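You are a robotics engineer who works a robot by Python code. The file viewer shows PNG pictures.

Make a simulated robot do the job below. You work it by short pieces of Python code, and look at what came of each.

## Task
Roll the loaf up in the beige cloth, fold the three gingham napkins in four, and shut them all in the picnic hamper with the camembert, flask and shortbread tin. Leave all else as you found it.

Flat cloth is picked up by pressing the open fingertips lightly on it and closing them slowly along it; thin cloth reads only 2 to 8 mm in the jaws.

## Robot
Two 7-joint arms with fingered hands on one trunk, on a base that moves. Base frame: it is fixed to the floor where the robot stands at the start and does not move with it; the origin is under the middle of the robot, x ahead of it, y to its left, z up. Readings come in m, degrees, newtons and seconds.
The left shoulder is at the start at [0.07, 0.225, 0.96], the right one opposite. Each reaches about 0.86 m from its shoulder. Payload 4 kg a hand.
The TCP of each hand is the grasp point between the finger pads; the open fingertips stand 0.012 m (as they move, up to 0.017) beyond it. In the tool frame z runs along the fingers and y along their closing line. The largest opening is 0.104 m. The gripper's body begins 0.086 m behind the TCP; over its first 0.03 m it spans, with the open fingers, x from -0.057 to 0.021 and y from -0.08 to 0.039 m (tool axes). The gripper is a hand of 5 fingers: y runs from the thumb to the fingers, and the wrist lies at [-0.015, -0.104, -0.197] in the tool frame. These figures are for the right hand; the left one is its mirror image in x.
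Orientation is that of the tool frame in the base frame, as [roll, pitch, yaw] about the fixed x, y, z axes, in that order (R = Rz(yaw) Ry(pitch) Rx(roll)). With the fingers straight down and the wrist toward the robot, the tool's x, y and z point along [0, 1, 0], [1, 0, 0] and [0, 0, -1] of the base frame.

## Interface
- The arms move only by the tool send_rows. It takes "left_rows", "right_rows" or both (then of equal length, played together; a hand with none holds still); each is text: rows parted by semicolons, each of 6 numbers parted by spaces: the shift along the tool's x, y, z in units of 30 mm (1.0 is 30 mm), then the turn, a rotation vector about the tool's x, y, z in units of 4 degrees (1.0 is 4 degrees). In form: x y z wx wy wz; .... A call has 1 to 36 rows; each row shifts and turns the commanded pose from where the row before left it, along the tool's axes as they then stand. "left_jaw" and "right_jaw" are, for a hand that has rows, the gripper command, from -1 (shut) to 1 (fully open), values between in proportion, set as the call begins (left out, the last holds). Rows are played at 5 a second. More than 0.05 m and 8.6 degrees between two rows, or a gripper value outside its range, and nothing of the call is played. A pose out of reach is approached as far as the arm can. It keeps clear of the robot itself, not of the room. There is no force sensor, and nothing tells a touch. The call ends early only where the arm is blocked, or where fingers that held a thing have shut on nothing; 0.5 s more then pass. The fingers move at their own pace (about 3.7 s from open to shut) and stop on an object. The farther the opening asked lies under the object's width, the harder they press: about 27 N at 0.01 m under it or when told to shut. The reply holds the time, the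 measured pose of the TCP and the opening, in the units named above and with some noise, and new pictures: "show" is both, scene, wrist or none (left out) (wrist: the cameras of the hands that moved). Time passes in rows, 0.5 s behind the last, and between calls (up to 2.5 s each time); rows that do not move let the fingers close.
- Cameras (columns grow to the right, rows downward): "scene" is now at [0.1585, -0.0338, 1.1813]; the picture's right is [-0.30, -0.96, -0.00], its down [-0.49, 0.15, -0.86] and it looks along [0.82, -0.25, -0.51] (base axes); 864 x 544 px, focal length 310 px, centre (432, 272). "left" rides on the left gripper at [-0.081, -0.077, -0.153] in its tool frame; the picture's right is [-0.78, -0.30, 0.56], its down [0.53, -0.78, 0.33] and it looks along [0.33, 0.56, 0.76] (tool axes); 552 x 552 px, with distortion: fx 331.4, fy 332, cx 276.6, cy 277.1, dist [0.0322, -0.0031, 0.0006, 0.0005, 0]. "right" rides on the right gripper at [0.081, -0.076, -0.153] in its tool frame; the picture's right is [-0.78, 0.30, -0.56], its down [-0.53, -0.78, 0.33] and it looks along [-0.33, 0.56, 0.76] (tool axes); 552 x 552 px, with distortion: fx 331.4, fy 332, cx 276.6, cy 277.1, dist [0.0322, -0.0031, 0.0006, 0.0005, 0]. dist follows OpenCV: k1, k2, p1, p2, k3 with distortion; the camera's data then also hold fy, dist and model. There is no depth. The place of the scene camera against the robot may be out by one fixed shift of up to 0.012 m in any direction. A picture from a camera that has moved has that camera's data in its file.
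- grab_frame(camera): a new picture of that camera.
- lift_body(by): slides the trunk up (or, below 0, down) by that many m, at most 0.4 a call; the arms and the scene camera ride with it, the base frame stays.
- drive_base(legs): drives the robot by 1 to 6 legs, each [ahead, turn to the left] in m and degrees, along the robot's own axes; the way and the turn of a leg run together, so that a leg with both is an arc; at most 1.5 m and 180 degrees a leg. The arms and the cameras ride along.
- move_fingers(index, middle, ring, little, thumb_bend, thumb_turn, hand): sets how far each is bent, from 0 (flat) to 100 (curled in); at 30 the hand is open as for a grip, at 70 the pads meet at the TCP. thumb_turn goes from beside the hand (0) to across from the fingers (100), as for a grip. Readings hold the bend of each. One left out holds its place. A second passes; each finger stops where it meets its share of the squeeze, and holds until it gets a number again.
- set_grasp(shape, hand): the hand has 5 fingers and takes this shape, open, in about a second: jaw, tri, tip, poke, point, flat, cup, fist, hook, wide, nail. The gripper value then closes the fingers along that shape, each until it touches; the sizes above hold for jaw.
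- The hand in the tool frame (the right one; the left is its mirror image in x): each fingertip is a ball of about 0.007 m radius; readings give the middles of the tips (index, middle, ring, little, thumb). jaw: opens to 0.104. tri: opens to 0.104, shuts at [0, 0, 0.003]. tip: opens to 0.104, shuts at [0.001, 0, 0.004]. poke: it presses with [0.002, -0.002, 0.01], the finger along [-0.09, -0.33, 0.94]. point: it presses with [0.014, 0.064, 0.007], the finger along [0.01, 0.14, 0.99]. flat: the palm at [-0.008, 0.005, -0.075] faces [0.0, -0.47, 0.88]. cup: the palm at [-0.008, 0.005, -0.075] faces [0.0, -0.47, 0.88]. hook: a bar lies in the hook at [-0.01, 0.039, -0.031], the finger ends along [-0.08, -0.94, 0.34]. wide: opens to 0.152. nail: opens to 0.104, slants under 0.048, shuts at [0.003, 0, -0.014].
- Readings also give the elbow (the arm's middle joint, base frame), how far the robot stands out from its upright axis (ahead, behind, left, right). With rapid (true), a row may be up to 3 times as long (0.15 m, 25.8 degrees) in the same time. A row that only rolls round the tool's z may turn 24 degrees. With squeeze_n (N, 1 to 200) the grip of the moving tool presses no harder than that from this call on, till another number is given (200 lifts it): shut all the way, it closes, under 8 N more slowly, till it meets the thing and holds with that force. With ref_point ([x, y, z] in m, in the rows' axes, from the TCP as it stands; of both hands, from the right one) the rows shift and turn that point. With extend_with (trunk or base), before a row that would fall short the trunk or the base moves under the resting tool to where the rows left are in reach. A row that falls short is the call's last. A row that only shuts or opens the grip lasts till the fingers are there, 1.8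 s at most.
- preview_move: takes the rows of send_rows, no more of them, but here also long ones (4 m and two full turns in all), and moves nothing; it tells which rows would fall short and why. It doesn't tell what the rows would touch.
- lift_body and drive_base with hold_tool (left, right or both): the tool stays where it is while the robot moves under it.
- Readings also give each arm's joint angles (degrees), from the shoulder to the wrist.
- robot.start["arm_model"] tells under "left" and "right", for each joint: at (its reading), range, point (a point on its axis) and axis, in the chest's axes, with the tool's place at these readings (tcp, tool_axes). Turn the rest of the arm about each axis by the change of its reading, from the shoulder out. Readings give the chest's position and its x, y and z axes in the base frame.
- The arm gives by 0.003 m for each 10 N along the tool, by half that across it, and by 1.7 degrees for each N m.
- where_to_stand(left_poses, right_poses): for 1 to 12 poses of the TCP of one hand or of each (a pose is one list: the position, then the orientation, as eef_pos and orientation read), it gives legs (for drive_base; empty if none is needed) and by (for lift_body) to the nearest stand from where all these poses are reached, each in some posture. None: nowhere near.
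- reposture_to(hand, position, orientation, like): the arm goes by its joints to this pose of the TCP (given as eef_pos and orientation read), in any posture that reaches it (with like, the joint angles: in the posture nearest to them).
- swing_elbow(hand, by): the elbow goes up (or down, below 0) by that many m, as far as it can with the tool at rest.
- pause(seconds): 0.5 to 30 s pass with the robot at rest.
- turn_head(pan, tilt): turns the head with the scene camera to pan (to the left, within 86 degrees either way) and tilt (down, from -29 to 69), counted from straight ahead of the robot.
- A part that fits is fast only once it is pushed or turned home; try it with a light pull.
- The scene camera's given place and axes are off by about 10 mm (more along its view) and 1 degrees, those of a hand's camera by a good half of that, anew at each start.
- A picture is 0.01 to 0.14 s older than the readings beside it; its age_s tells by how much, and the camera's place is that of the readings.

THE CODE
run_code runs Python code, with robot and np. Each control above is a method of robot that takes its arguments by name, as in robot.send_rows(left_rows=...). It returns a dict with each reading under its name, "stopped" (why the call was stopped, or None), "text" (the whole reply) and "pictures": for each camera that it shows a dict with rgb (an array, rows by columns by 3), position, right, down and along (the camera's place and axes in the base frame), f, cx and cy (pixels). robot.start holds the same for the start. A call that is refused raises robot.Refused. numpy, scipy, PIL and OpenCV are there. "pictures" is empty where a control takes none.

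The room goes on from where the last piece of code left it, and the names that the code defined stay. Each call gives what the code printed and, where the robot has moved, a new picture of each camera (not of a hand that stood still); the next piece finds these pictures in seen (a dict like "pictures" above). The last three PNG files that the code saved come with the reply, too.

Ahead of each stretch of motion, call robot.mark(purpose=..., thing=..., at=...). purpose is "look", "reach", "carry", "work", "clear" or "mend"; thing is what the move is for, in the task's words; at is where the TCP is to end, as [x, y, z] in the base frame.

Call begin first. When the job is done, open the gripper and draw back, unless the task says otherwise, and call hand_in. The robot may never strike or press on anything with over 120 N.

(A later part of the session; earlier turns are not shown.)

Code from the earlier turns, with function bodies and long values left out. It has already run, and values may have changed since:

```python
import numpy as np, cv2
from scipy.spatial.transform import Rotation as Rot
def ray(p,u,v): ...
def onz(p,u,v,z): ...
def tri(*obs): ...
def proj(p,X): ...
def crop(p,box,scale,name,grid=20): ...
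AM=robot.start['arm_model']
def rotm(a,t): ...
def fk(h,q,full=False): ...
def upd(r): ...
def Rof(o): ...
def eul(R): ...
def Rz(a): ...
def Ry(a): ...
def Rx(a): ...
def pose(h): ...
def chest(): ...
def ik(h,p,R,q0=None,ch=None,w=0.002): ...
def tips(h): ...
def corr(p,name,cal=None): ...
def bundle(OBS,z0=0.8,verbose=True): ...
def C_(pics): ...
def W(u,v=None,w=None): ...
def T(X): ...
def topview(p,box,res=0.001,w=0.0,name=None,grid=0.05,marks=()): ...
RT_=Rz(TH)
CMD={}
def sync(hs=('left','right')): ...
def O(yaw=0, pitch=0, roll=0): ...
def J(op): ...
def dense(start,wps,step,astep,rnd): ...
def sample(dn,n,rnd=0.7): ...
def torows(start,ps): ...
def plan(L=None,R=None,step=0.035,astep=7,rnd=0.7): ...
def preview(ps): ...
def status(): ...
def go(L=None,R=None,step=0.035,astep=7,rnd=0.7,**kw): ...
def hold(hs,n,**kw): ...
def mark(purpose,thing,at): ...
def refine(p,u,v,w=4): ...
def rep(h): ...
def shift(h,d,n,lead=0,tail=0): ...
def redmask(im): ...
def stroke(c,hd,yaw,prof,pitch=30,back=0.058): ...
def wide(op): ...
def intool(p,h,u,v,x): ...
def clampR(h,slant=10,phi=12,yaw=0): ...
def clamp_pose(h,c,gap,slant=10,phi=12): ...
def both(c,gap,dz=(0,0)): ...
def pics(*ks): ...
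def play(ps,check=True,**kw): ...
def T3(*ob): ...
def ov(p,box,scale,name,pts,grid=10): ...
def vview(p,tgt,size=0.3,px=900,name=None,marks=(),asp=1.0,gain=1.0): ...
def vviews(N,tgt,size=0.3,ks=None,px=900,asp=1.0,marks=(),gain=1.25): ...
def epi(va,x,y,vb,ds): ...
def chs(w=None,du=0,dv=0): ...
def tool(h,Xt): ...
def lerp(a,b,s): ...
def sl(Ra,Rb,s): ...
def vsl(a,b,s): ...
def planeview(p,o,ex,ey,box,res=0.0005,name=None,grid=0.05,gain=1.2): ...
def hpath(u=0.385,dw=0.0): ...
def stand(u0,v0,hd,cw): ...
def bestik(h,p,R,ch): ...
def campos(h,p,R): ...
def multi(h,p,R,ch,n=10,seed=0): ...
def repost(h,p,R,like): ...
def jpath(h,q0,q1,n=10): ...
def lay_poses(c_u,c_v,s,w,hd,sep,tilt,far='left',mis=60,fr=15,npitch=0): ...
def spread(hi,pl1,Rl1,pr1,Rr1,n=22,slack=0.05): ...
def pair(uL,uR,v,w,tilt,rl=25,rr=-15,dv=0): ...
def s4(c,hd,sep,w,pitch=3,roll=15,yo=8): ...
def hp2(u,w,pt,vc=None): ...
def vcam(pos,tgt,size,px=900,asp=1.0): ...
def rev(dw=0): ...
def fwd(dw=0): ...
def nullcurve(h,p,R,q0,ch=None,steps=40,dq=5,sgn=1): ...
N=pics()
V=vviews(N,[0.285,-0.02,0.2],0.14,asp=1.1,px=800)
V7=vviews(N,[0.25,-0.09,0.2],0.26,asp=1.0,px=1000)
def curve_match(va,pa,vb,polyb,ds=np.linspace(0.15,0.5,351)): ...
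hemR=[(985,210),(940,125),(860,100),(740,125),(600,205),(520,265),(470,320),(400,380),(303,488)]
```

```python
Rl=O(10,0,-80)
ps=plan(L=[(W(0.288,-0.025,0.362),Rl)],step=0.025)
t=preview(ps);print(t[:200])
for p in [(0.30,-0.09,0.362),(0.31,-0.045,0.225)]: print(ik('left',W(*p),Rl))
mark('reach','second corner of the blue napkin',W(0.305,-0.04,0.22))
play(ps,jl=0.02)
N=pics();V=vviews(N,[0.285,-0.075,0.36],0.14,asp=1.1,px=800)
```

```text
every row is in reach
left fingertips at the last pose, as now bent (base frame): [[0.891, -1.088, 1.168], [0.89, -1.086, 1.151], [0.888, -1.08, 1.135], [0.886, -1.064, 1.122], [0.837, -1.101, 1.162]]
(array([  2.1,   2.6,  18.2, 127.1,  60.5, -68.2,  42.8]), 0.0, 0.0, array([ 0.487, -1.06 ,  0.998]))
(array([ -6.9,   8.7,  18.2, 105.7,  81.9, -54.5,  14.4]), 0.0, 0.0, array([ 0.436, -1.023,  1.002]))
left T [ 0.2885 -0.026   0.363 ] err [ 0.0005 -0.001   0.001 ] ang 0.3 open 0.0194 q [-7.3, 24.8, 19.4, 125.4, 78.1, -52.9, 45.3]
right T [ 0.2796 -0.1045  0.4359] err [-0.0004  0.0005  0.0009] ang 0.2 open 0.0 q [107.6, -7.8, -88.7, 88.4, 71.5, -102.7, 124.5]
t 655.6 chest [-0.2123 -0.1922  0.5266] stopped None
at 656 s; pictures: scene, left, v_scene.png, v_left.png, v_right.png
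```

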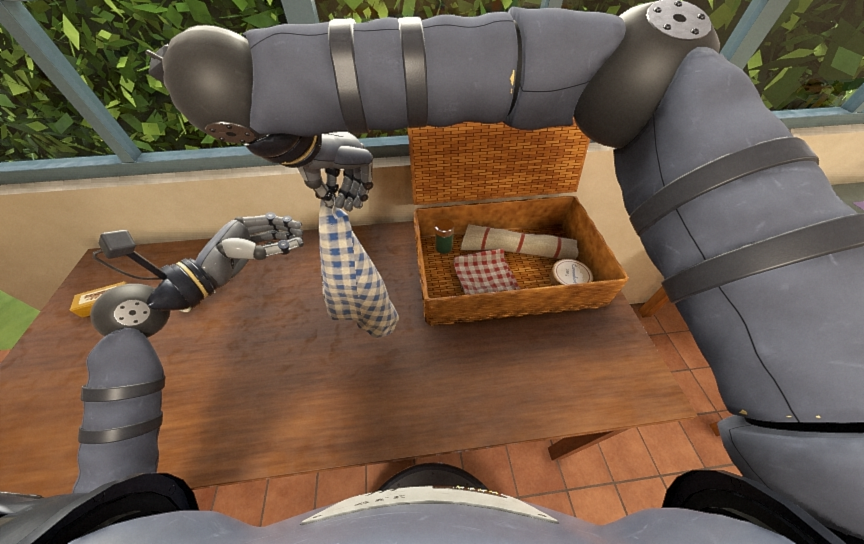

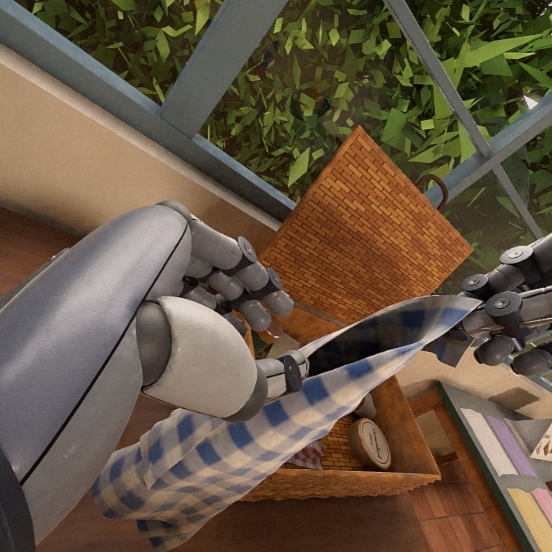

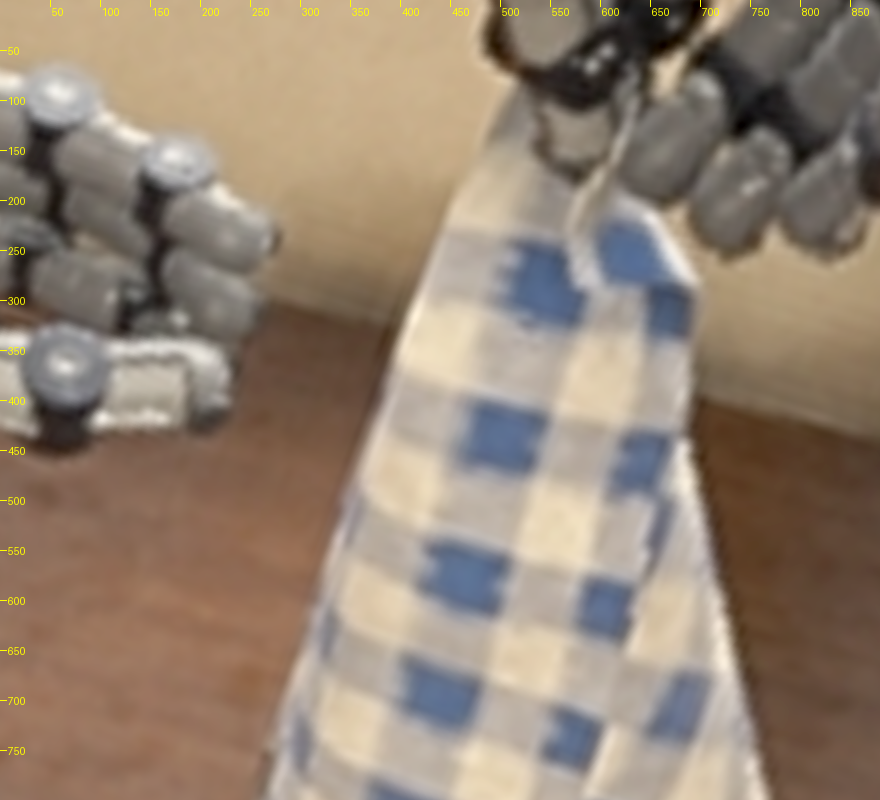

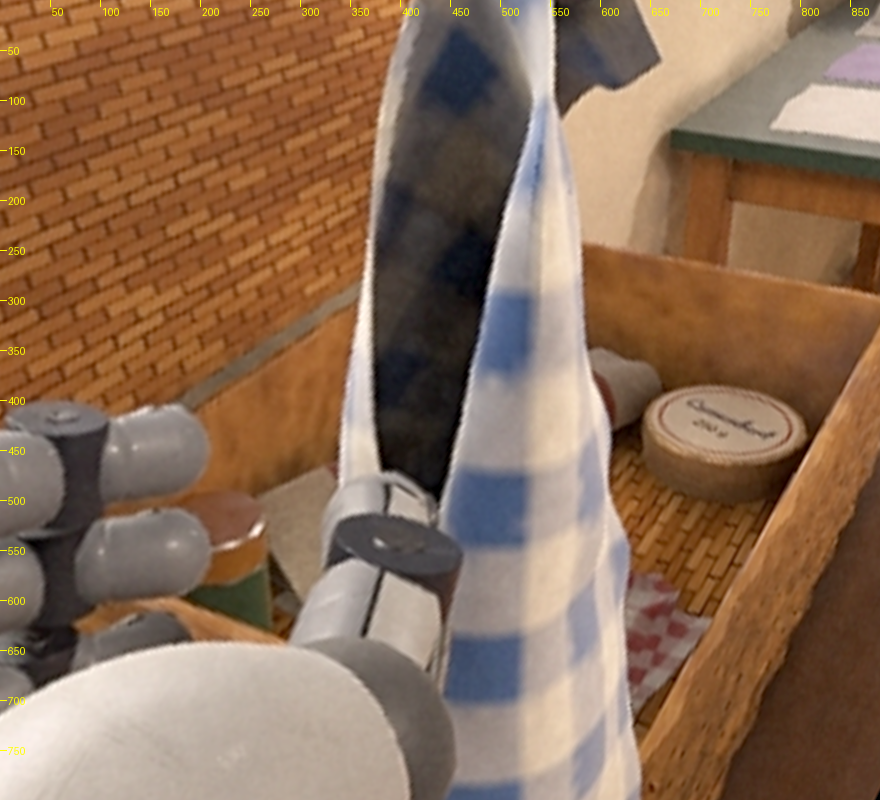

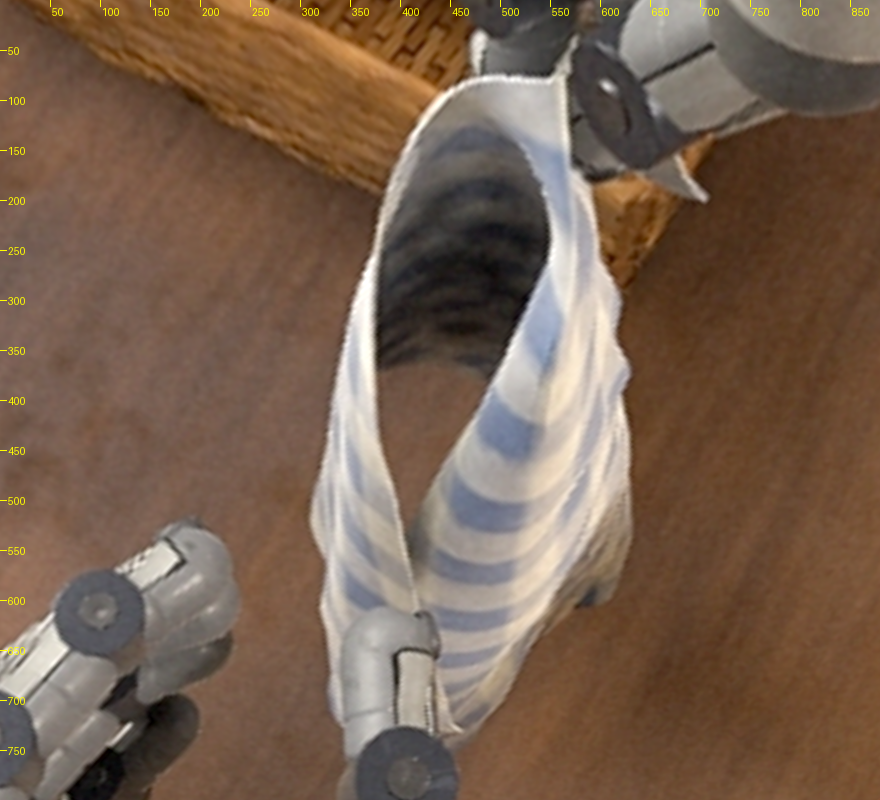

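```python
hR=[(480,75),(430,105),(390,190),(372,300),(378,400),(400,510),(415,600)];rR=[(530,170),(550,240),(520,330),(470,420),(425,510),(410,560)]
for o in curve_match(V['left'],[(385,200),(375,300),(375,400),(380,470)],V['right'],hR,np.linspace(0.17,0.3,261)): print('hem',o)
for o in curve_match(V['left'],[(507,200),(485,300),(465,400),(447,480)],V['right'],rR,np.linspace(0.17,0.3,261)): print('ridge',o)
print(T(tips('left')))
```

```text
hem ([0.301, -0.084, 0.391], 0.1, [381.0, 246.0])
hem ([0.301, -0.081, 0.373], 0.2, [372.0, 303.0])
hem ([0.302, -0.08, 0.353], 0.1, [375.0, 344.0])
hem ([0.319, -0.109, 0.317], 0.2, [381.0, 247.0])
ridge ([0.274, -0.078, 0.398], 0.5, [511.0, 347.0])
ridge ([0.276, -0.074, 0.381], 0.9, [486.0, 391.0])
ridge ([0.278, -0.071, 0.364], 0.3, [464.0, 431.0])
ridge ([0.279, -0.067, 0.35], 1.0, [446.0, 468.0])
[[ 0.3057 -0.0279  0.3683]
 [ 0.305  -0.025   0.3509]
 [ 0.305  -0.0191  0.3355]
 [ 0.3042 -0.0038  0.3231]
 [ 0.271  -0.0326  0.3624]]
at 656 s; pictures: none, as the robot has not moved
```

```python
go(L=[(W(0.301,-0.06,0.366),Rl,0.016),(W(0.305,-0.096,0.364),Rl,0.012),(W(0.307,-0.088,0.32),Rl,0.012),(W(0.309,-0.07,0.265),O(14,0,-80),0.012)],rnd=0.4)
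N=pics();V=vviews(N,[0.29,-0.055,0.24],0.16,asp=1.1,px=800)
```

```text
left T [ 0.3099 -0.071   0.2656] err [ 0.0009 -0.001   0.0006] ang 0.3 open 0.0194 q [-10.2, 17.2, 7.3, 114.4, 74.7, -38.6, 30.1]
right T [ 0.2799 -0.1048  0.4358] err [-0.0001  0.0002  0.0008] ang 0.2 open 0.0 q [106.9, -7.8, -89.4, 88.9, 71.0, -102.3, 125.1]
t 658.8 chest [-0.212  -0.1924  0.5343] stopped None
at 659 s; pictures: scene, left, v_scene.png, v_left.png, v_right.png
```

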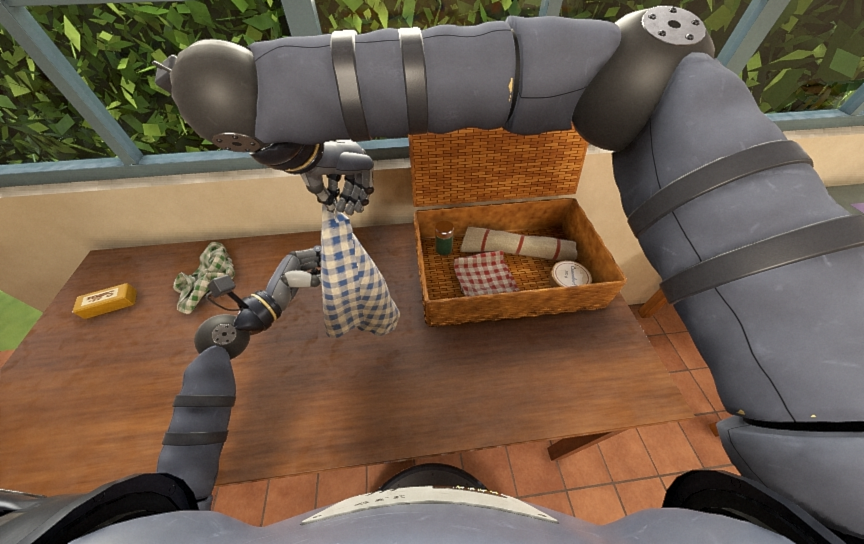

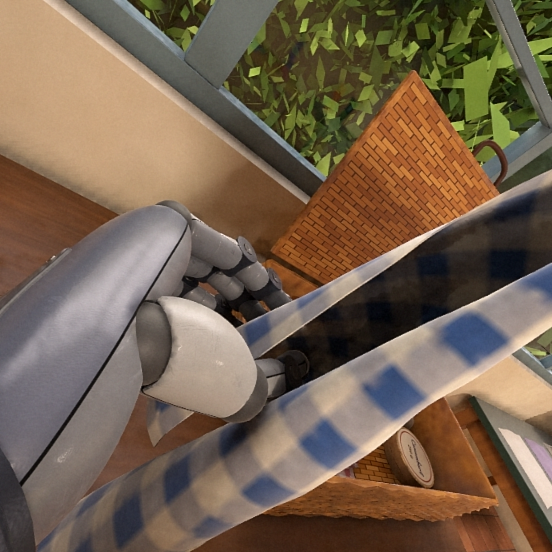

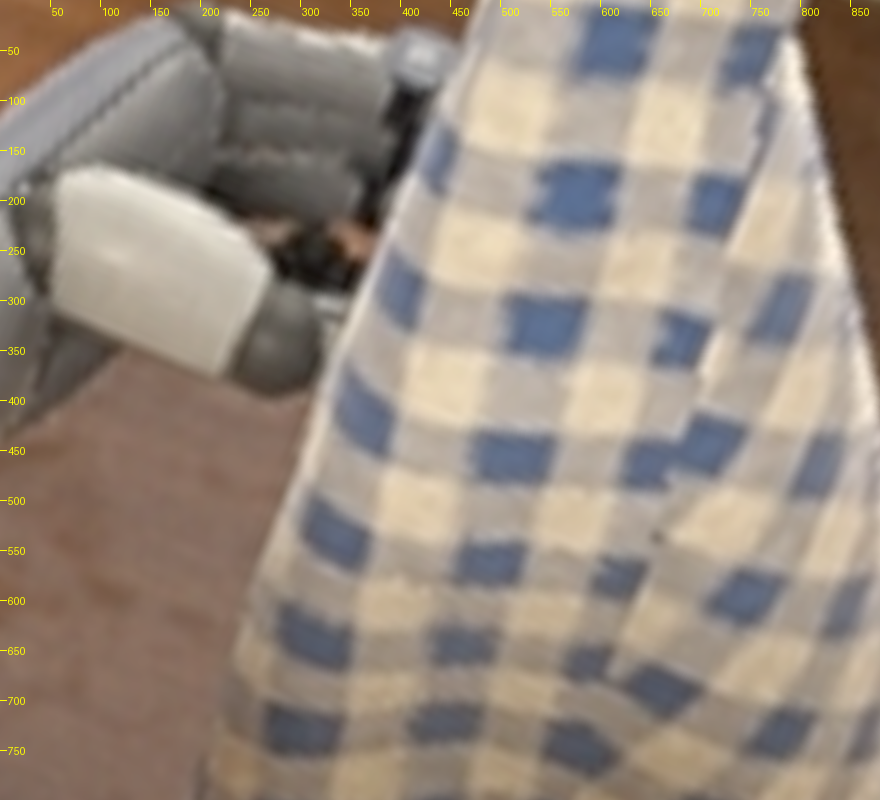

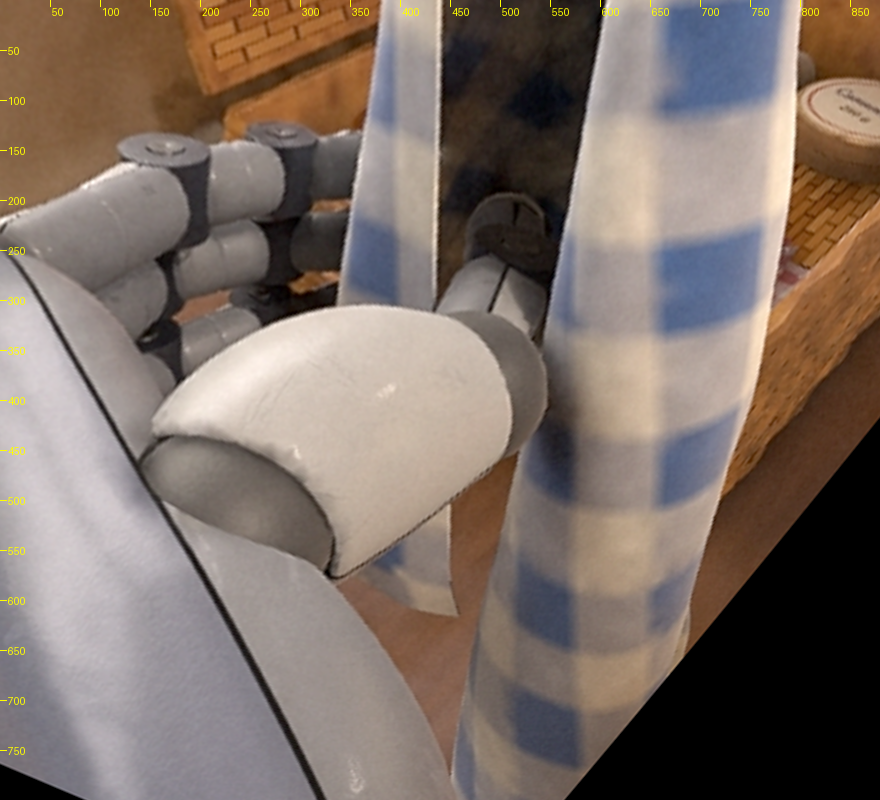

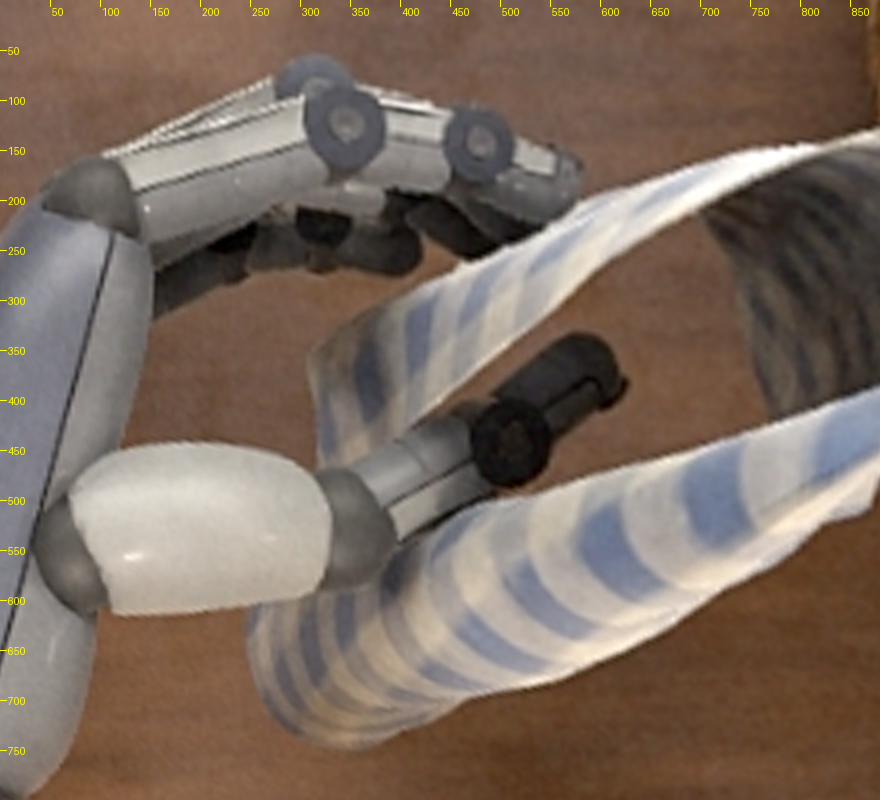

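```python
hR=[(705,205),(600,270),(500,350),(400,425),(360,470),(335,510)]
for o in curve_match(V['left'],[(438,50),(437,150),(436,290),(449,520),(459,614)],V['right'],hR,np.linspace(0.15,0.3,301)): print('hem',o)
print('sq',T3((V['left'],375,262),(V['right'],420,325)),T3((V['left'],375,262),(V['right'],480,305)),T3((V['left'],390,555),(V['right'],328,440)))
print(epi(V['left'],459,614,V['right'],[0.18,0.19,0.2,0.21,0.22]))
print(T(tips('left')))
```

```text
hem ([0.296, -0.062, 0.307], 10.0, [526.0, 317.0])
hem ([0.292, -0.057, 0.294], 6.9, [484.0, 354.0])
hem ([0.285, -0.048, 0.274], 0.2, [423.0, 408.0])
hem ([0.271, -0.036, 0.236], 0.5, [344.0, 496.0])
hem ([0.269, -0.036, 0.206], 6.4, [339.0, 515.0])
sq (array([ 0.2998, -0.0482,  0.2729]), [0.0005, 0.0005]) (array([ 0.3069, -0.0586,  0.2638]), [0.0021, 0.0021]) (array([ 0.2844, -0.0336,  0.2152]), [0.0003, 0.0003])
[([0.265, -0.032, 0.215], [322.0, 529.0]), ([0.269, -0.036, 0.206], [339.0, 515.0]), ([0.272, -0.041, 0.198], [355.0, 502.0]), ([0.275, -0.045, 0.189], [371.0, 489.0]), ([0.279, -0.049, 0.181], [386.0, 477.0])]
[[ 0.3272 -0.0718  0.2709]
 [ 0.3263 -0.069   0.2536]
 [ 0.3259 -0.063   0.2382]
 [ 0.3241 -0.0478  0.2257]
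 [ 0.2929 -0.0787  0.265 ]]
at 659 s; pictures: none, as the robot has not moved
```

```python
go(L=[(W(0.292,-0.035,0.221),O(35,0,-80),0.01)],astep=4,rnd=0.4)
N=pics();V=vviews(N,[0.285,-0.035,0.22],0.11,asp=1.1,px=800,ks=['left','right'])
```

```text
left T [ 0.2927 -0.0357  0.2213] err [ 0.0007 -0.0007  0.0003] ang 0.2 open 0.0194 q [-22.2, 7.9, 7.4, 118.0, 53.7, -20.0, 40.0]
right T [ 0.2799 -0.1049  0.4359] err [-0.0001  0.0001  0.0009] ang 0.3 open 0.0 q [106.9, -7.8, -89.4, 88.9, 71.0, -102.3, 125.1]
t 661.4 chest [-0.2121 -0.1924  0.5345] stopped None
at 662 s; pictures: scene, left, v_left.png, v_right.png
```

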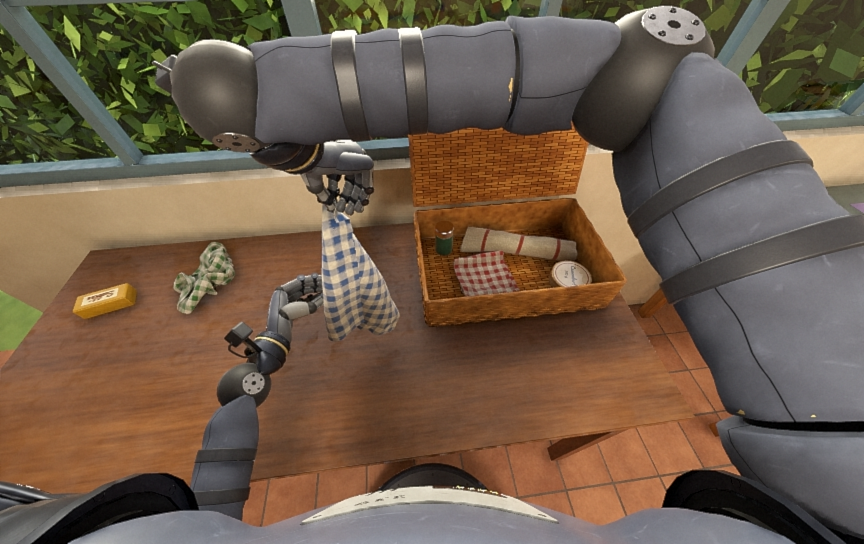

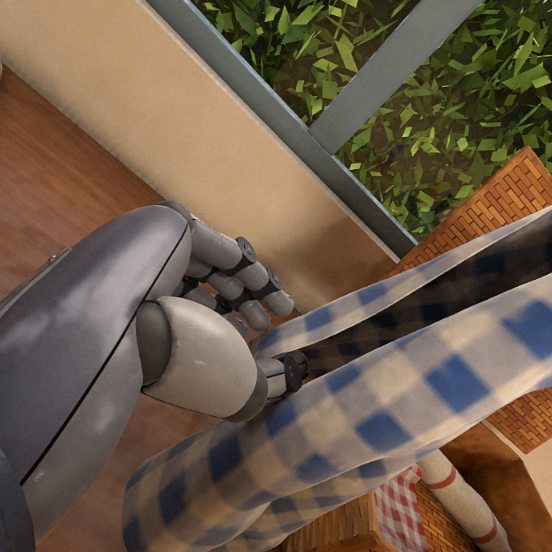

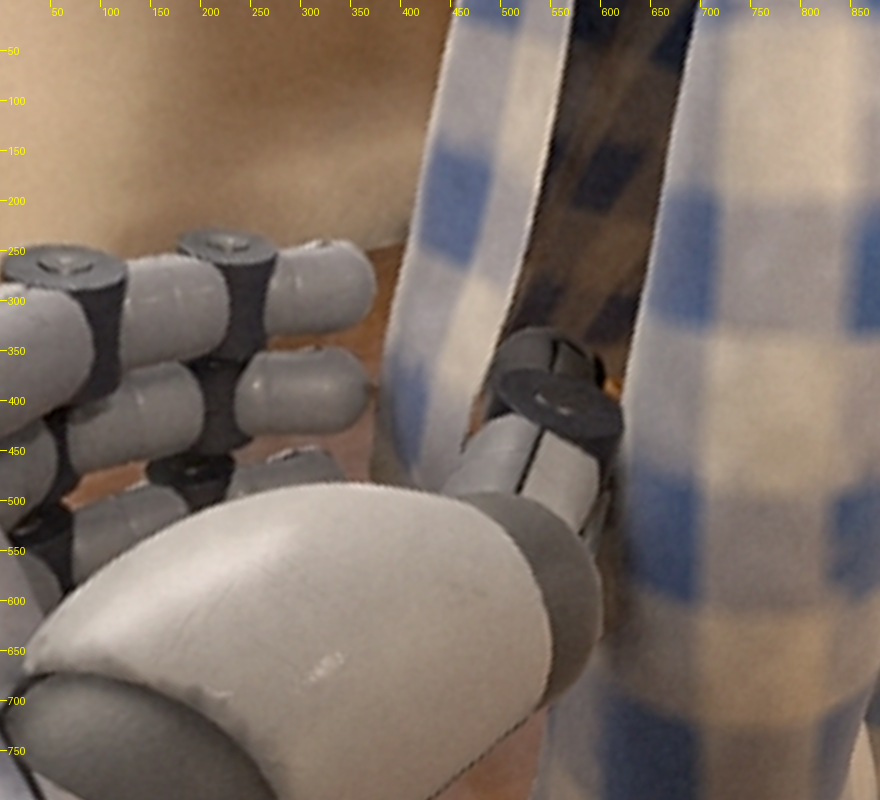

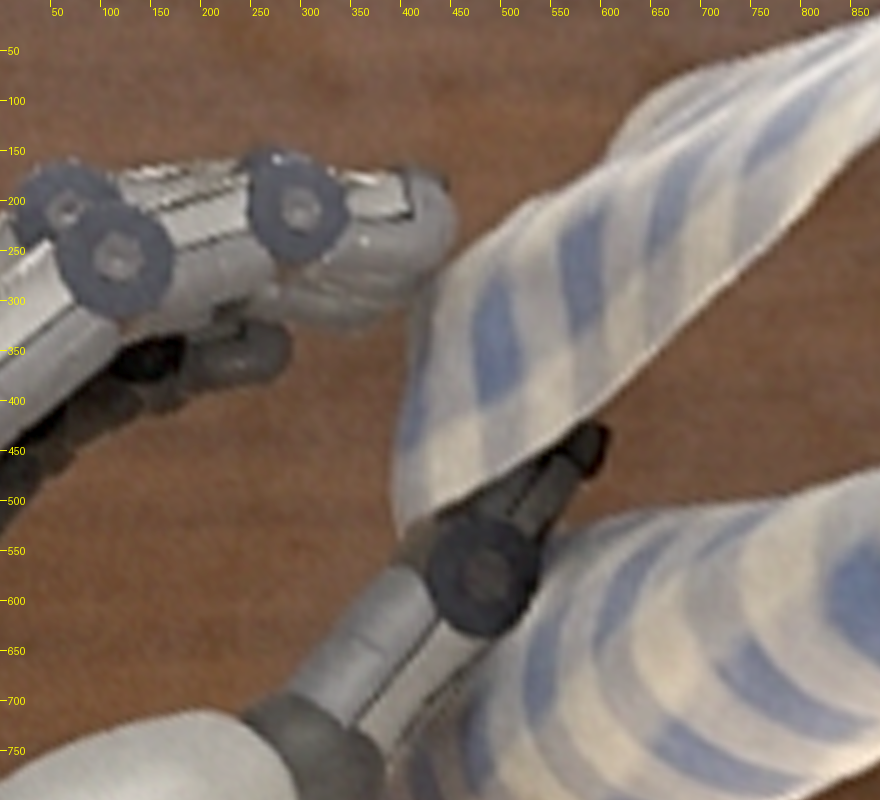

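```python
print(T3((V['left'],405,420),(V['right'],410,410)),T3((V['left'],455,205),(V['right'],497,340)))
p,R=CMD['left'];p1=p-R[:,2]*0.007+np.array([0,0,-0.004])
play({'left':[(lerp(p,p1,s),R) for s in (0.5,1,1,1,1,1,1)]},jl=0,sq=12)
N=pics();V=vviews(N,[0.285,-0.035,0.22],0.11,asp=1.1,px=800,ks=['left','right'])
```

```text
(array([ 0.2841, -0.0301,  0.2188]), [0.0009, 0.0009]) (array([ 0.2906, -0.0406,  0.2459]), [0.0004, 0.0004])
left T [ 0.2883 -0.0303  0.2187] err [ 0.0003 -0.001   0.0005] ang 0.2 open 0.0 q [-23.5, 11.6, 5.9, 117.9, 52.8, -16.7, 43.7]
right T [ 0.2798 -0.1046  0.4358] err [-0.0002  0.0004  0.0008] ang 0.2 open 0.0 q [106.9, -7.8, -89.4, 88.9, 71.0, -102.3, 125.1]
t 664.2 chest [-0.2121 -0.1923  0.5348] stopped None
at 665 s; pictures: scene, left, v_left.png, v_right.png
```

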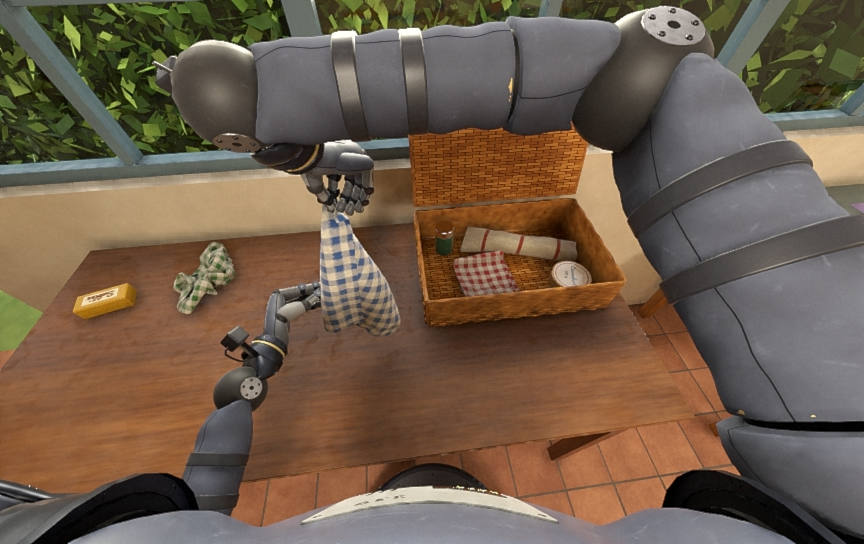

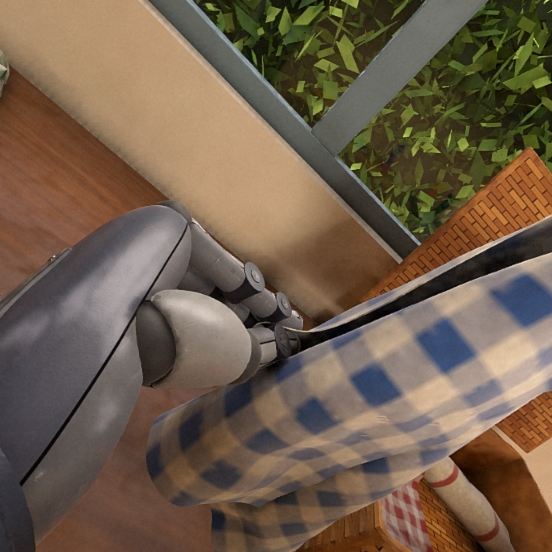

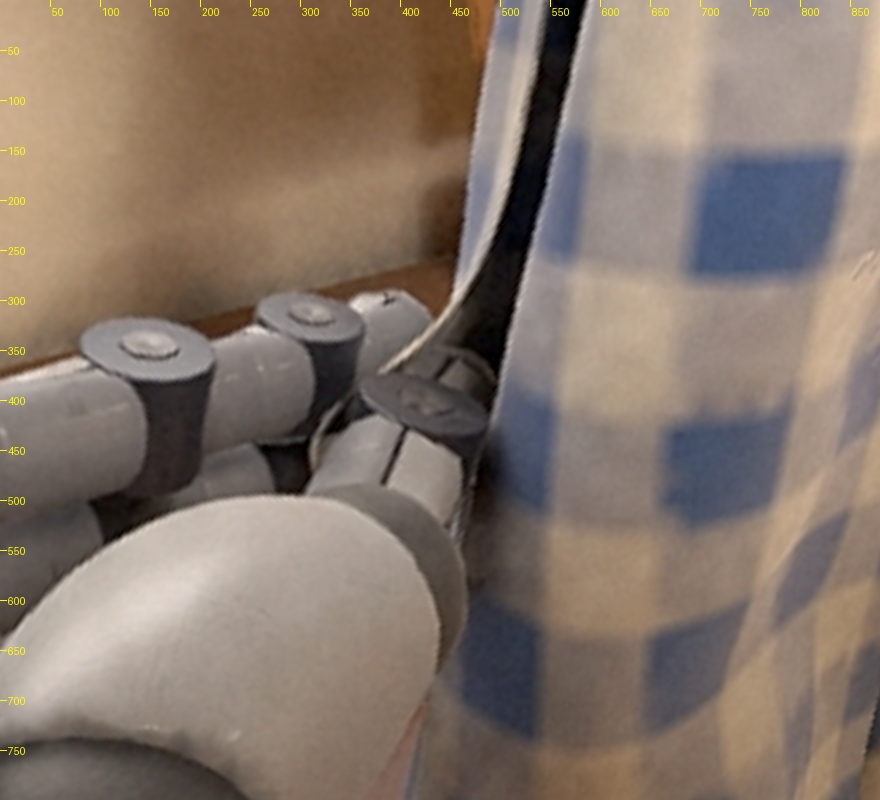

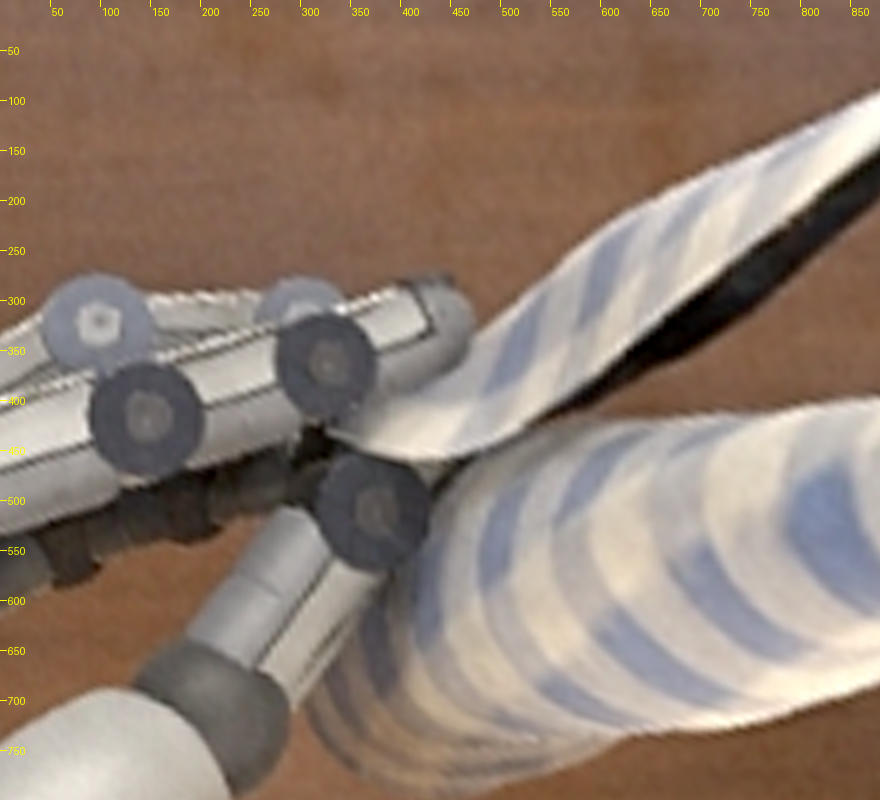

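```python
def cy(c0,psi,s,w,tilt,sep=0.265,tl=60,tr=0,rl=0,rr=-15):
    n=np.array([np.cos(np.radians(psi)),np.sin(np.radians(psi)),0]);e=np.array([-n[1],n[0],0])
    c=np.array([c0[0],c0[1],w])+n*s
    Tl=Rot.from_rotvec(RT_@(-e)*np.radians(tilt)).as_matrix()
    return (W(c+e*sep/2),Tl@O(psi-tl,0,rl)),(W(c-e*sep/2),Tl@O(psi+tr,0,rr))
a=cy((0.2,0),90,0,0.02,24);print((a[1][1][:,2]@RT_).round(2),(a[0][1][:,2]@RT_).round(2))
PATH=[(0.0,0.36,0),(0.08,0.26,0),(0.245,0.125,8),(0.15,0.13,10),(0.078,0.093,16),(0.016,0.022,24)]
def marg(h,q):
    rg=np.array(AM[h]['range']);return float(np.min(np.r_[q-rg[:,0],rg[:,1]-q]))
def evalp(c0,psi,hd,cw,**kw):
    ch=stand(-0.212,-0.1925,hd,cw);out=[]
    qs={'left':np.array([20,40,-20,110,40,-50,50.]),'right':np.array([50,10,-50,80,30,-60,10.])}
    for s,w,t in PATH:
        ps=cy(c0,psi,s,w,t,**kw)
        for h,(p,R) in zip(('left','right'),ps):
            a=ik(h,p,R,qs[h],ch);qs[h]=a[0];out.append((h[0],a[1],a[2],marg(h,a[0]),a[0]))
    c=np.array(c0)+0.08*np.array([np.cos(np.radians(psi)),np.sin(np.radians(psi))])
    for w in (0.012,0.25):
      for h,(p,R) in zip(('left','right'),s4(c,psi-90,0.112,w,1,15,8)):
        a=ik(h,p,R,qs[h],ch);out.append((h[0].upper(),a[1],a[2],marg(h,a[0]),a[0]))
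    return out
for hd in (-6.3,12):
  for psi,c0 in [(60,(0.2,-0.12)),(70,(0.22,-0.13)),(80,(0.22,-0.14)),(90,(0.23,-0.15))]:
    o=evalp(c0,psi,hd,0.46)
    print(hd,psi,c0,' '.join('%s%d/%d'%(x[0],x[1]*1000,x[3]) for x in o))
```

```text
[ 0.26  0.39 -0.88] [ 0.    0.41 -0.91]
-6.3 60 (0.2, -0.12) l45/2 r0/21 l49/2 r0/22 l0/9 r13/2 l27/2 r0/21 l20/2 r0/35 l0/8 r0/45 L0/43 R0/15 L0/22 R0/2
-6.3 70 (0.22, -0.13) l29/2 r0/25 l48/2 r0/19 l0/2 r25/2 l34/2 r0/17 l5/2 r0/32 l0/2 r0/41 L0/39 R0/24 L0/15 R0/2
-6.3 80 (0.22, -0.14) l14/2 r0/26 l46/2 r0/17 l32/2 r24/2 l33/2 r0/15 l0/2 r0/30 l0/2 r0/36 L0/2 R0/2 L0/10 R0/4
-6.3 90 (0.23, -0.15) l0/2 r0/22 l31/2 r0/14 l44/2 r25/2 l21/2 r0/13 l0/2 r0/26 l0/2 r0/30 L0/2 R2/2 L0/3 R0/7
12 60 (0.2, -0.12) l15/2 r0/14 l17/2 r0/29 l0/19 r0/24 l0/6 r0/40 l0/6 r0/41 l0/9 r0/42 L0/57 R0/14 L0/35 R5/2
12 70 (0.22, -0.13) l1/2 r0/20 l15/2 r0/33 l0/13 r0/20 l0/5 r0/37 l0/5 r0/49 l0/2 r0/51 L0/52 R0/18 L0/29 R0/2
12 80 (0.22, -0.14) l0/2 r0/22 l14/2 r0/34 l0/4 r0/19 l0/3 r0/36 l0/2 r0/48 l0/2 r0/53 L0/10 R0/2 L0/24 R0/2
12 90 (0.23, -0.15) l0/2 r0/22 l1/2 r0/34 l5/2 r0/17 l0/2 r0/33 l0/2 r0/43 l0/2 r0/45 L0/9 R0/2 L0/17 R0/2
at 665 s; pictures: none, as the robot has not moved
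```

```python
o=evalp((0.22,-0.14),80,12,0.46)
for x in o: print(x)
import itertools,time
res=[]
t0=time.time()
for hd,psi,cu,cv,tl,rl in itertools.product((-6.3,12),(60,80),(0.22,0.28),(-0.12,-0.06),(60,85),(0,-20)):
    o=evalp((cu,cv),psi,hd,0.46,tl=tl,rl=rl,rr=-20)
    err=max(x[1] for x in o);m=min(x[3] for x in o)
    res.append((round(err,3),-round(m),hd,psi,cu,cv,tl,rl,' '.join('%s%d/%d'%(x[0],x[1]*1000,x[3]) for x in o)))
res.sort()
for r_ in res[:16]: print(r_)
print(time.time()-t0)
```

```text
('l', 0.0, 0.0, 2.0, array([ 107.9,   10.8,  -78. ,  137.3,   86. , -113. ,  130.8]))
('r', 0.0, 0.0, 22.900000000000006, array([ 66.3,  27.8, -39.3, 103.6,  67. , -92.1, -15.6]))
('l', 0.0144, 4.4, 2.0, array([  88.4,   25.9,  -88. ,  142. ,   62.1, -113. ,  118.2]))
('r', 0.0, 0.0, 34.900000000000006, array([ 59.6,  19.1, -48.4,  95.1,  54.8, -80.1, -16.8]))
('l', 0.0, 0.0, 4.800000000000011, array([  77.7,   60.8, -113.7,  139.2,   18. ,  -84.2,   98.4]))
('r', 0.0, 0.0, 19.3, array([ 55.3,  -3.7, -55.7,  57.8,  45.6, -49.6, -25.9]))
('l', 0.0, 0.0, 3.0, array([  71.6,   38.6, -110. ,  141. ,   20.7, -107. ,  109.1]))
('r', 0.0, 0.0, 36.1, array([ 47.4,  13.1, -53.1,  81.7,  47. , -53.7, -23.3]))
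('l', 0.0, 0.0, 2.0, array([  78.3,   10.1, -125.3,  130.6,   33.8, -113. ,  132.4]))
('r', 0.0, 0.0, 48.4, array([ 37.3,  25.4, -50.2,  90.4,  53.9, -43.4, -30.3]))
('l', 0.0, 0.0, 2.0, array([  70.9,  -10.9, -134.3,  109.9,   41.3, -113. ,  138.8]))
('r', 0.0, 0.0, 53.8, array([ 23.9,  30.8, -43.8,  85.7,  77.7, -29.7, -60.7]))
('L', 0.0, 0.0, 10.400000000000006, array([  86.1,   33.3, -136.6,  100.1,    2.9,  -17.8,  114.7]))
('R', 0.0, 0.0, 2.1000000000000014, array([-13.4, -20.9, -16.2, 109.4, -26.1, -60.2,  26.8]))
('L', 0.0, 0.0, 24.200000000000003, array([  95.9,   52.1, -101.8,  119.8,   72.2,  -44.4,   50.5]))
('R', 0.0, 0.0, 2.0, array([  55.1,   21.1,  -62.7,  130.3,   26.2, -113. ,   94.4]))
(0.0, -3, 12, 60, 0.28, -0.12, 60, -20, 'l0/5 r0/21 l0/11 r0/35 l0/41 r0/14 l0/24 r0/34 l0/17 r0/46 l0/23 r0/53 L0/35 R0/13 L0/23 R0/2')
(0.0, -3, 12, 60, 0.28, -0.12, 85, -20, 'l0/14 r0/21 l0/22 r0/35 l0/48 r0/14 l0/34 r0/34 l0/24 r0/46 l0/25 r0/53 L0/36 R0/13 L0/25 R0/2')
(0.0, -3, 12, 60, 0.28, -0.12, 85, 0, 'l0/6 r0/21 l0/14 r0/35 l0/40 r0/14 l0/24 r0/34 l0/18 r0/46 l0/25 r0/53 L0/36 R0/13 L0/24 R0/2')
(0.0, -2, 12, 60, 0.28, -0.12, 60, 0, 'l0/2 r0/21 l0/10 r0/35 l0/34 r0/14 l0/21 r0/34 l0/18 r0/46 l0/20 r0/53 L0/41 R0/13 L0/31 R0/2')
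(0.0, -2, 12, 80, 0.28, -0.12, 60, 0, 'l0/2 r0/28 l0/5 r0/37 l0/15 r0/8 l0/12 r0/29 l0/5 r0/40 l0/2 r0/45 L0/10 R0/2 L0/38 R0/4')
(0.0, -2, 12, 80, 0.28, -0.12, 85, -20, 'l0/4 r0/28 l0/4 r0/37 l0/24 r0/8 l0/13 r0/29 l0/13 r0/40 l0/23 r0/45 L0/51 R0/2 L0/28 R0/4')
(0.0, -2, 12, 80, 0.28, -0.12, 85, 0, 'l0/2 r0/28 l0/3 r0/37 l0/17 r0/8 l0/10 r0/29 l0/15 r0/40 l0/12 r0/45 L0/57 R0/2 L0/38 R0/4')
(0.004, -2, 12, 60, 0.22, -0.12, 85, -20, 'l0/2 r0/16 l0/10 r0/30 l0/41 r0/22 l0/22 r0/39 l0/13 r0/44 l0/16 r0/44 L0/43 R0/13 L0/22 R3/2')
(0.006, -2, 12, 60, 0.22, -0.12, 85, 0, 'l6/2 r0/16 l0/2 r0/30 l0/28 r0/22 l0/13 r0/39 l0/8 r0/44 l0/17 r0/44 L0/54 R0/13 L0/39 R3/2')
(0.007, -2, 12, 60, 0.22, -0.06, 85, -20, 'l0/4 r0/15 l0/15 r0/30 l0/48 r0/10 l0/28 r0/30 l0/16 r0/42 l0/16 r0/48 L0/44 R0/9 L0/20 R6/2')
(0.007, -2, 12, 60, 0.22, -0.06, 85, 0, 'l7/2 r0/15 l0/5 r0/30 l0/34 r0/10 l0/16 r0/30 l0/9 r0/42 l0/14 r0/48 L0/57 R0/9 L0/37 R6/2')
(0.008, -2, 12, 60, 0.22, -0.12, 60, 0, 'l7/2 r0/16 l7/2 r0/30 l0/23 r0/22 l0/10 r0/39 l0/9 r0/44 l0/11 r0/44 L0/53 R0/13 L0/34 R3/2')
(0.01, -2, 12, 80, 0.28, -0.12, 60, -20, 'l0/2 r0/28 l9/2 r0/37 l0/16 r0/8 l0/8 r0/29 l0/12 r0/40 l0/15 r0/45 L0/57 R0/2 L0/38 R0/4')
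(0.014, -2, 12, 60, 0.22, -0.06, 60, 0, 'l13/2 r0/15 l5/2 r0/30 l0/28 r0/10 l0/12 r0/30 l0/8 r0/42 l0/17 r0/48 L0/55 R0/9 L0/33 R6/2')
(0.014, -2, 12, 60, 0.28, -0.06, 60, -20, 'l0/6 r0/21 l0/15 r0/33 l0/48 r14/2 l0/28 r0/30 l0/19 r0/44 l0/22 r0/51 L0/36 R0/17 L0/20 R0/2')
(0.014, -2, 12, 60, 0.28, -0.06, 60, 0, 'l0/2 r0/21 l0/11 r0/33 l0/39 r14/2 l0/22 r0/30 l0/17 r0/44 l0/25 r0/51 L0/40 R0/17 L0/25 R0/2')
234.3866069316864
at 665 s; pictures: none, as the robot has not moved
```

```python
HS=np.array([[0,-0.02,-0.01,0.012],[0,-0.05,-0.06,0.025],[-0.018,-0.02,-0.10,0.045],[-0.015,-0.06,-0.15,0.04],[-0.015,-0.104,-0.197,0.045],[-0.045,0.02,-0.03,0.012],[-0.045,0.03,-0.07,0.015],[0.081,-0.076,-0.153,0.03]])
def hclear(h,p,R):
    s=HS.copy()
    if h=='left': s[:,0]*=-1
    X=T(p+s[:,:3]@R.T);lo=np.array([0.29,-0.741,0]);hi=np.array([0.625,-0.235,0.116])
    return float((np.linalg.norm(np.maximum(0,np.maximum(lo-X,X-hi)),axis=1)-s[:,3]).min())
PATH=[(0.02,0.33,0),(0.21,0.14,6),(0.016,0.022,20)]
def evalp(c0,psi,hd,cw,hd2=-6.3,**kw):
    ch=stand(-0.212,-0.1925,hd,cw);out=[]
    qs={'left':np.array([20,40,-20,110,40,-50,50.]),'right':np.array([50,10,-50,80,30,-60,10.])}
    for s,w,t in PATH:
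        ps=cy(c0,psi,s,w,t,**kw)
        for h,(p,R) in zip(('left','right'),ps):
            a=ik(h,p,R,qs[h],ch);qs[h]=a[0];out.append((h[0],a[1],a[2],marg(h,a[0]),a[0]))
    cl=hclear('right',*ps[1])
    c=np.array(c0)+0.08*np.array([np.cos(np.radians(psi)),np.sin(np.radians(psi))])
    ch=stand(-0.212,-0.1925,hd2,0.40)
    qs={'left':np.array([60,50,-70,110,60,-40,40.]),'right':np.array([50,0,-60,80,30,-60,80.])}
    for h,(p,R) in zip(('left','right'),s4(c,psi-90,0.112,0.012,1,15,8)):
        a=ik(h,p,R,qs[h],ch);out.append((h[0].upper(),a[1],a[2],marg(h,a[0]),a[0]))
    return out,cl
for psi in (45,55,65):
  for rt in [(0.30,-0.11),(0.33,-0.09),(0.36,-0.08)]:
    e=np.array([-np.sin(np.radians(psi)),np.cos(np.radians(psi))]);c0=np.array(rt)+e*0.1325
    o,cl=evalp(c0,psi,15,0.46,tl=65,rl=-10,rr=-20,tr=10)
    print(psi,rt,c0.round(3),'clear %.3f'%cl,' '.join('%s%d/%d'%(x[0],x[1]*1000,x[3]) for x in o))
```

```text
45 (0.3, -0.11) [ 0.206 -0.016] clear 0.065 l0/9 r0/10 l0/49 r0/23 l0/19 r0/42 L0/55 R7/2
45 (0.33, -0.09) [0.236 0.004] clear 0.068 l0/17 r0/14 l0/49 r0/17 l0/24 r0/42 L0/55 R17/2
45 (0.36, -0.08) [0.266 0.014] clear 0.060 l0/23 r0/19 l0/48 r0/9 l0/29 r0/36 L0/51 R24/2
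55 (0.3, -0.11) [ 0.191 -0.034] clear 0.053 l8/2 r0/16 l0/32 r0/23 l0/13 r0/42 L0/44 R0/5
55 (0.33, -0.09) [ 0.221 -0.014] clear 0.052 l0/4 r0/20 l0/40 r0/17 l0/17 r0/44 L0/52 R0/2
55 (0.36, -0.08) [ 0.251 -0.004] clear 0.037 l0/10 r0/23 l0/47 r0/11 l0/21 r0/39 L0/56 R6/2
65 (0.3, -0.11) [ 0.18  -0.054] clear 0.036 l30/2 r0/22 l0/17 r0/24 l0/11 r0/44 L0/33 R0/13
65 (0.33, -0.09) [ 0.21  -0.034] clear 0.031 l15/2 r0/25 l0/24 r0/18 l0/14 r0/48 L0/40 R0/9
65 (0.36, -0.08) [ 0.24  -0.024] clear 0.016 l2/2 r0/27 l0/31 r0/13 l0/17 r0/44 L0/47 R0/6
at 665 s; pictures: none, as the robot has not moved
```

```python
pl1,Rl1=W(0.195,0.075,0.40),O(0,0,-35)
pr1,Rr1=W(0.345,-0.13,0.40),O(45,0,-10)
print(np.linalg.norm(pl1-pr1))
ps=spread('right',pl1,Rl1,pr1,Rr1,n=18,slack=0.03)
t=preview(ps);print(t[:300])
for hd in (-6.3,14):
    ch=stand(-0.212,-0.1925,hd,0.535)
    print(hd,ik('left',pl1,Rl1,None,ch)[:3],ik('right',pr1,Rr1,[60,10,-60,90,50,-80,30],ch)[:3])
```

```text
0.25401771591761074
every row is in reach
left fingertips at the last pose, as now bent (base frame): [[0.765, -1.009, 1.2], [0.76, -0.993, 1.19], [0.758, -0.978, 1.184], [0.758, -0.958, 1.185], [0.756, -1.003, 1.197]]
right fingertips at the last pose, as now bent (base frame): [[0.927, -1.184, 1.195], [0.938, -1.197,
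-6.3 (array([-21.4,  56.3,  47.1, 136.7,  86.7, -77.6,  43.6]), 0.0, 0.0) (array([ 76.1,   1.8, -61.8,  87.9,  49.7, -85.8,  19.3]), 0.0, 0.0)
14 (array([ 31.9,  45. , -10.1, 125.3,  75.1, -84.3,  44.4]), 0.0, 0.0) (array([ 70.4,  27.6, -54.1, 108.3,  49.9, -94.6,  28.8]), 0.0, 0.0)
at 666 s; pictures: scene
```

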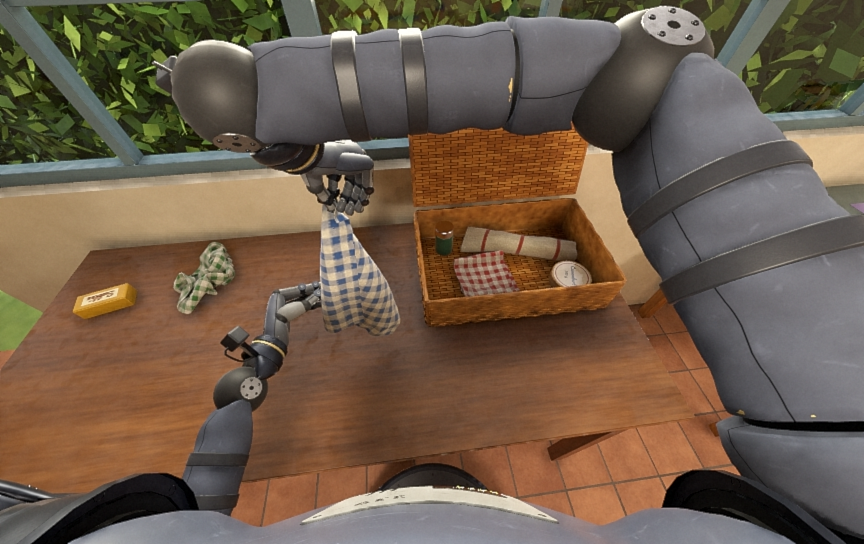

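```python
n=len(ps['left'])
ps['left']=[(p+RT_@np.array([0.035*np.sin(np.pi*((i+1)/n)**0.7),0,0]),R) for i,(p,R) in enumerate(ps['left'])]
print([round(float(np.linalg.norm(a[0]-b[0])),3) for a,b in zip(ps['left'],ps['right'])])
mark('work','blue gingham napkin',pl1)
play(ps)
N=pics();V=vviews(N,[0.27,-0.03,0.25],0.48,asp=1.1,px=900)
```

```text
[0.23, 0.231, 0.23, 0.229, 0.228, 0.227, 0.226, 0.225, 0.225, 0.226, 0.228, 0.23, 0.234, 0.238, 0.242, 0.246, 0.25, 0.254]
left T [0.1945 0.074  0.4   ] err [-0.0005 -0.001  -0.    ] ang 0.5 open 0.0 q [-36.8, 61.0, 54.7, 137.2, 88.6, -66.8, 43.0]
right T [ 0.3445 -0.1303  0.4013] err [-0.0005 -0.0003  0.0013] ang 0.1 open 0.0 q [101.1, 7.2, -93.9, 88.1, 72.9, -60.7, 33.6]
t 669.7 chest [-0.2121 -0.1924  0.5428] stopped None
at 670 s; pictures: scene, right, left, v_scene.png, v_left.png, v_right.png
```

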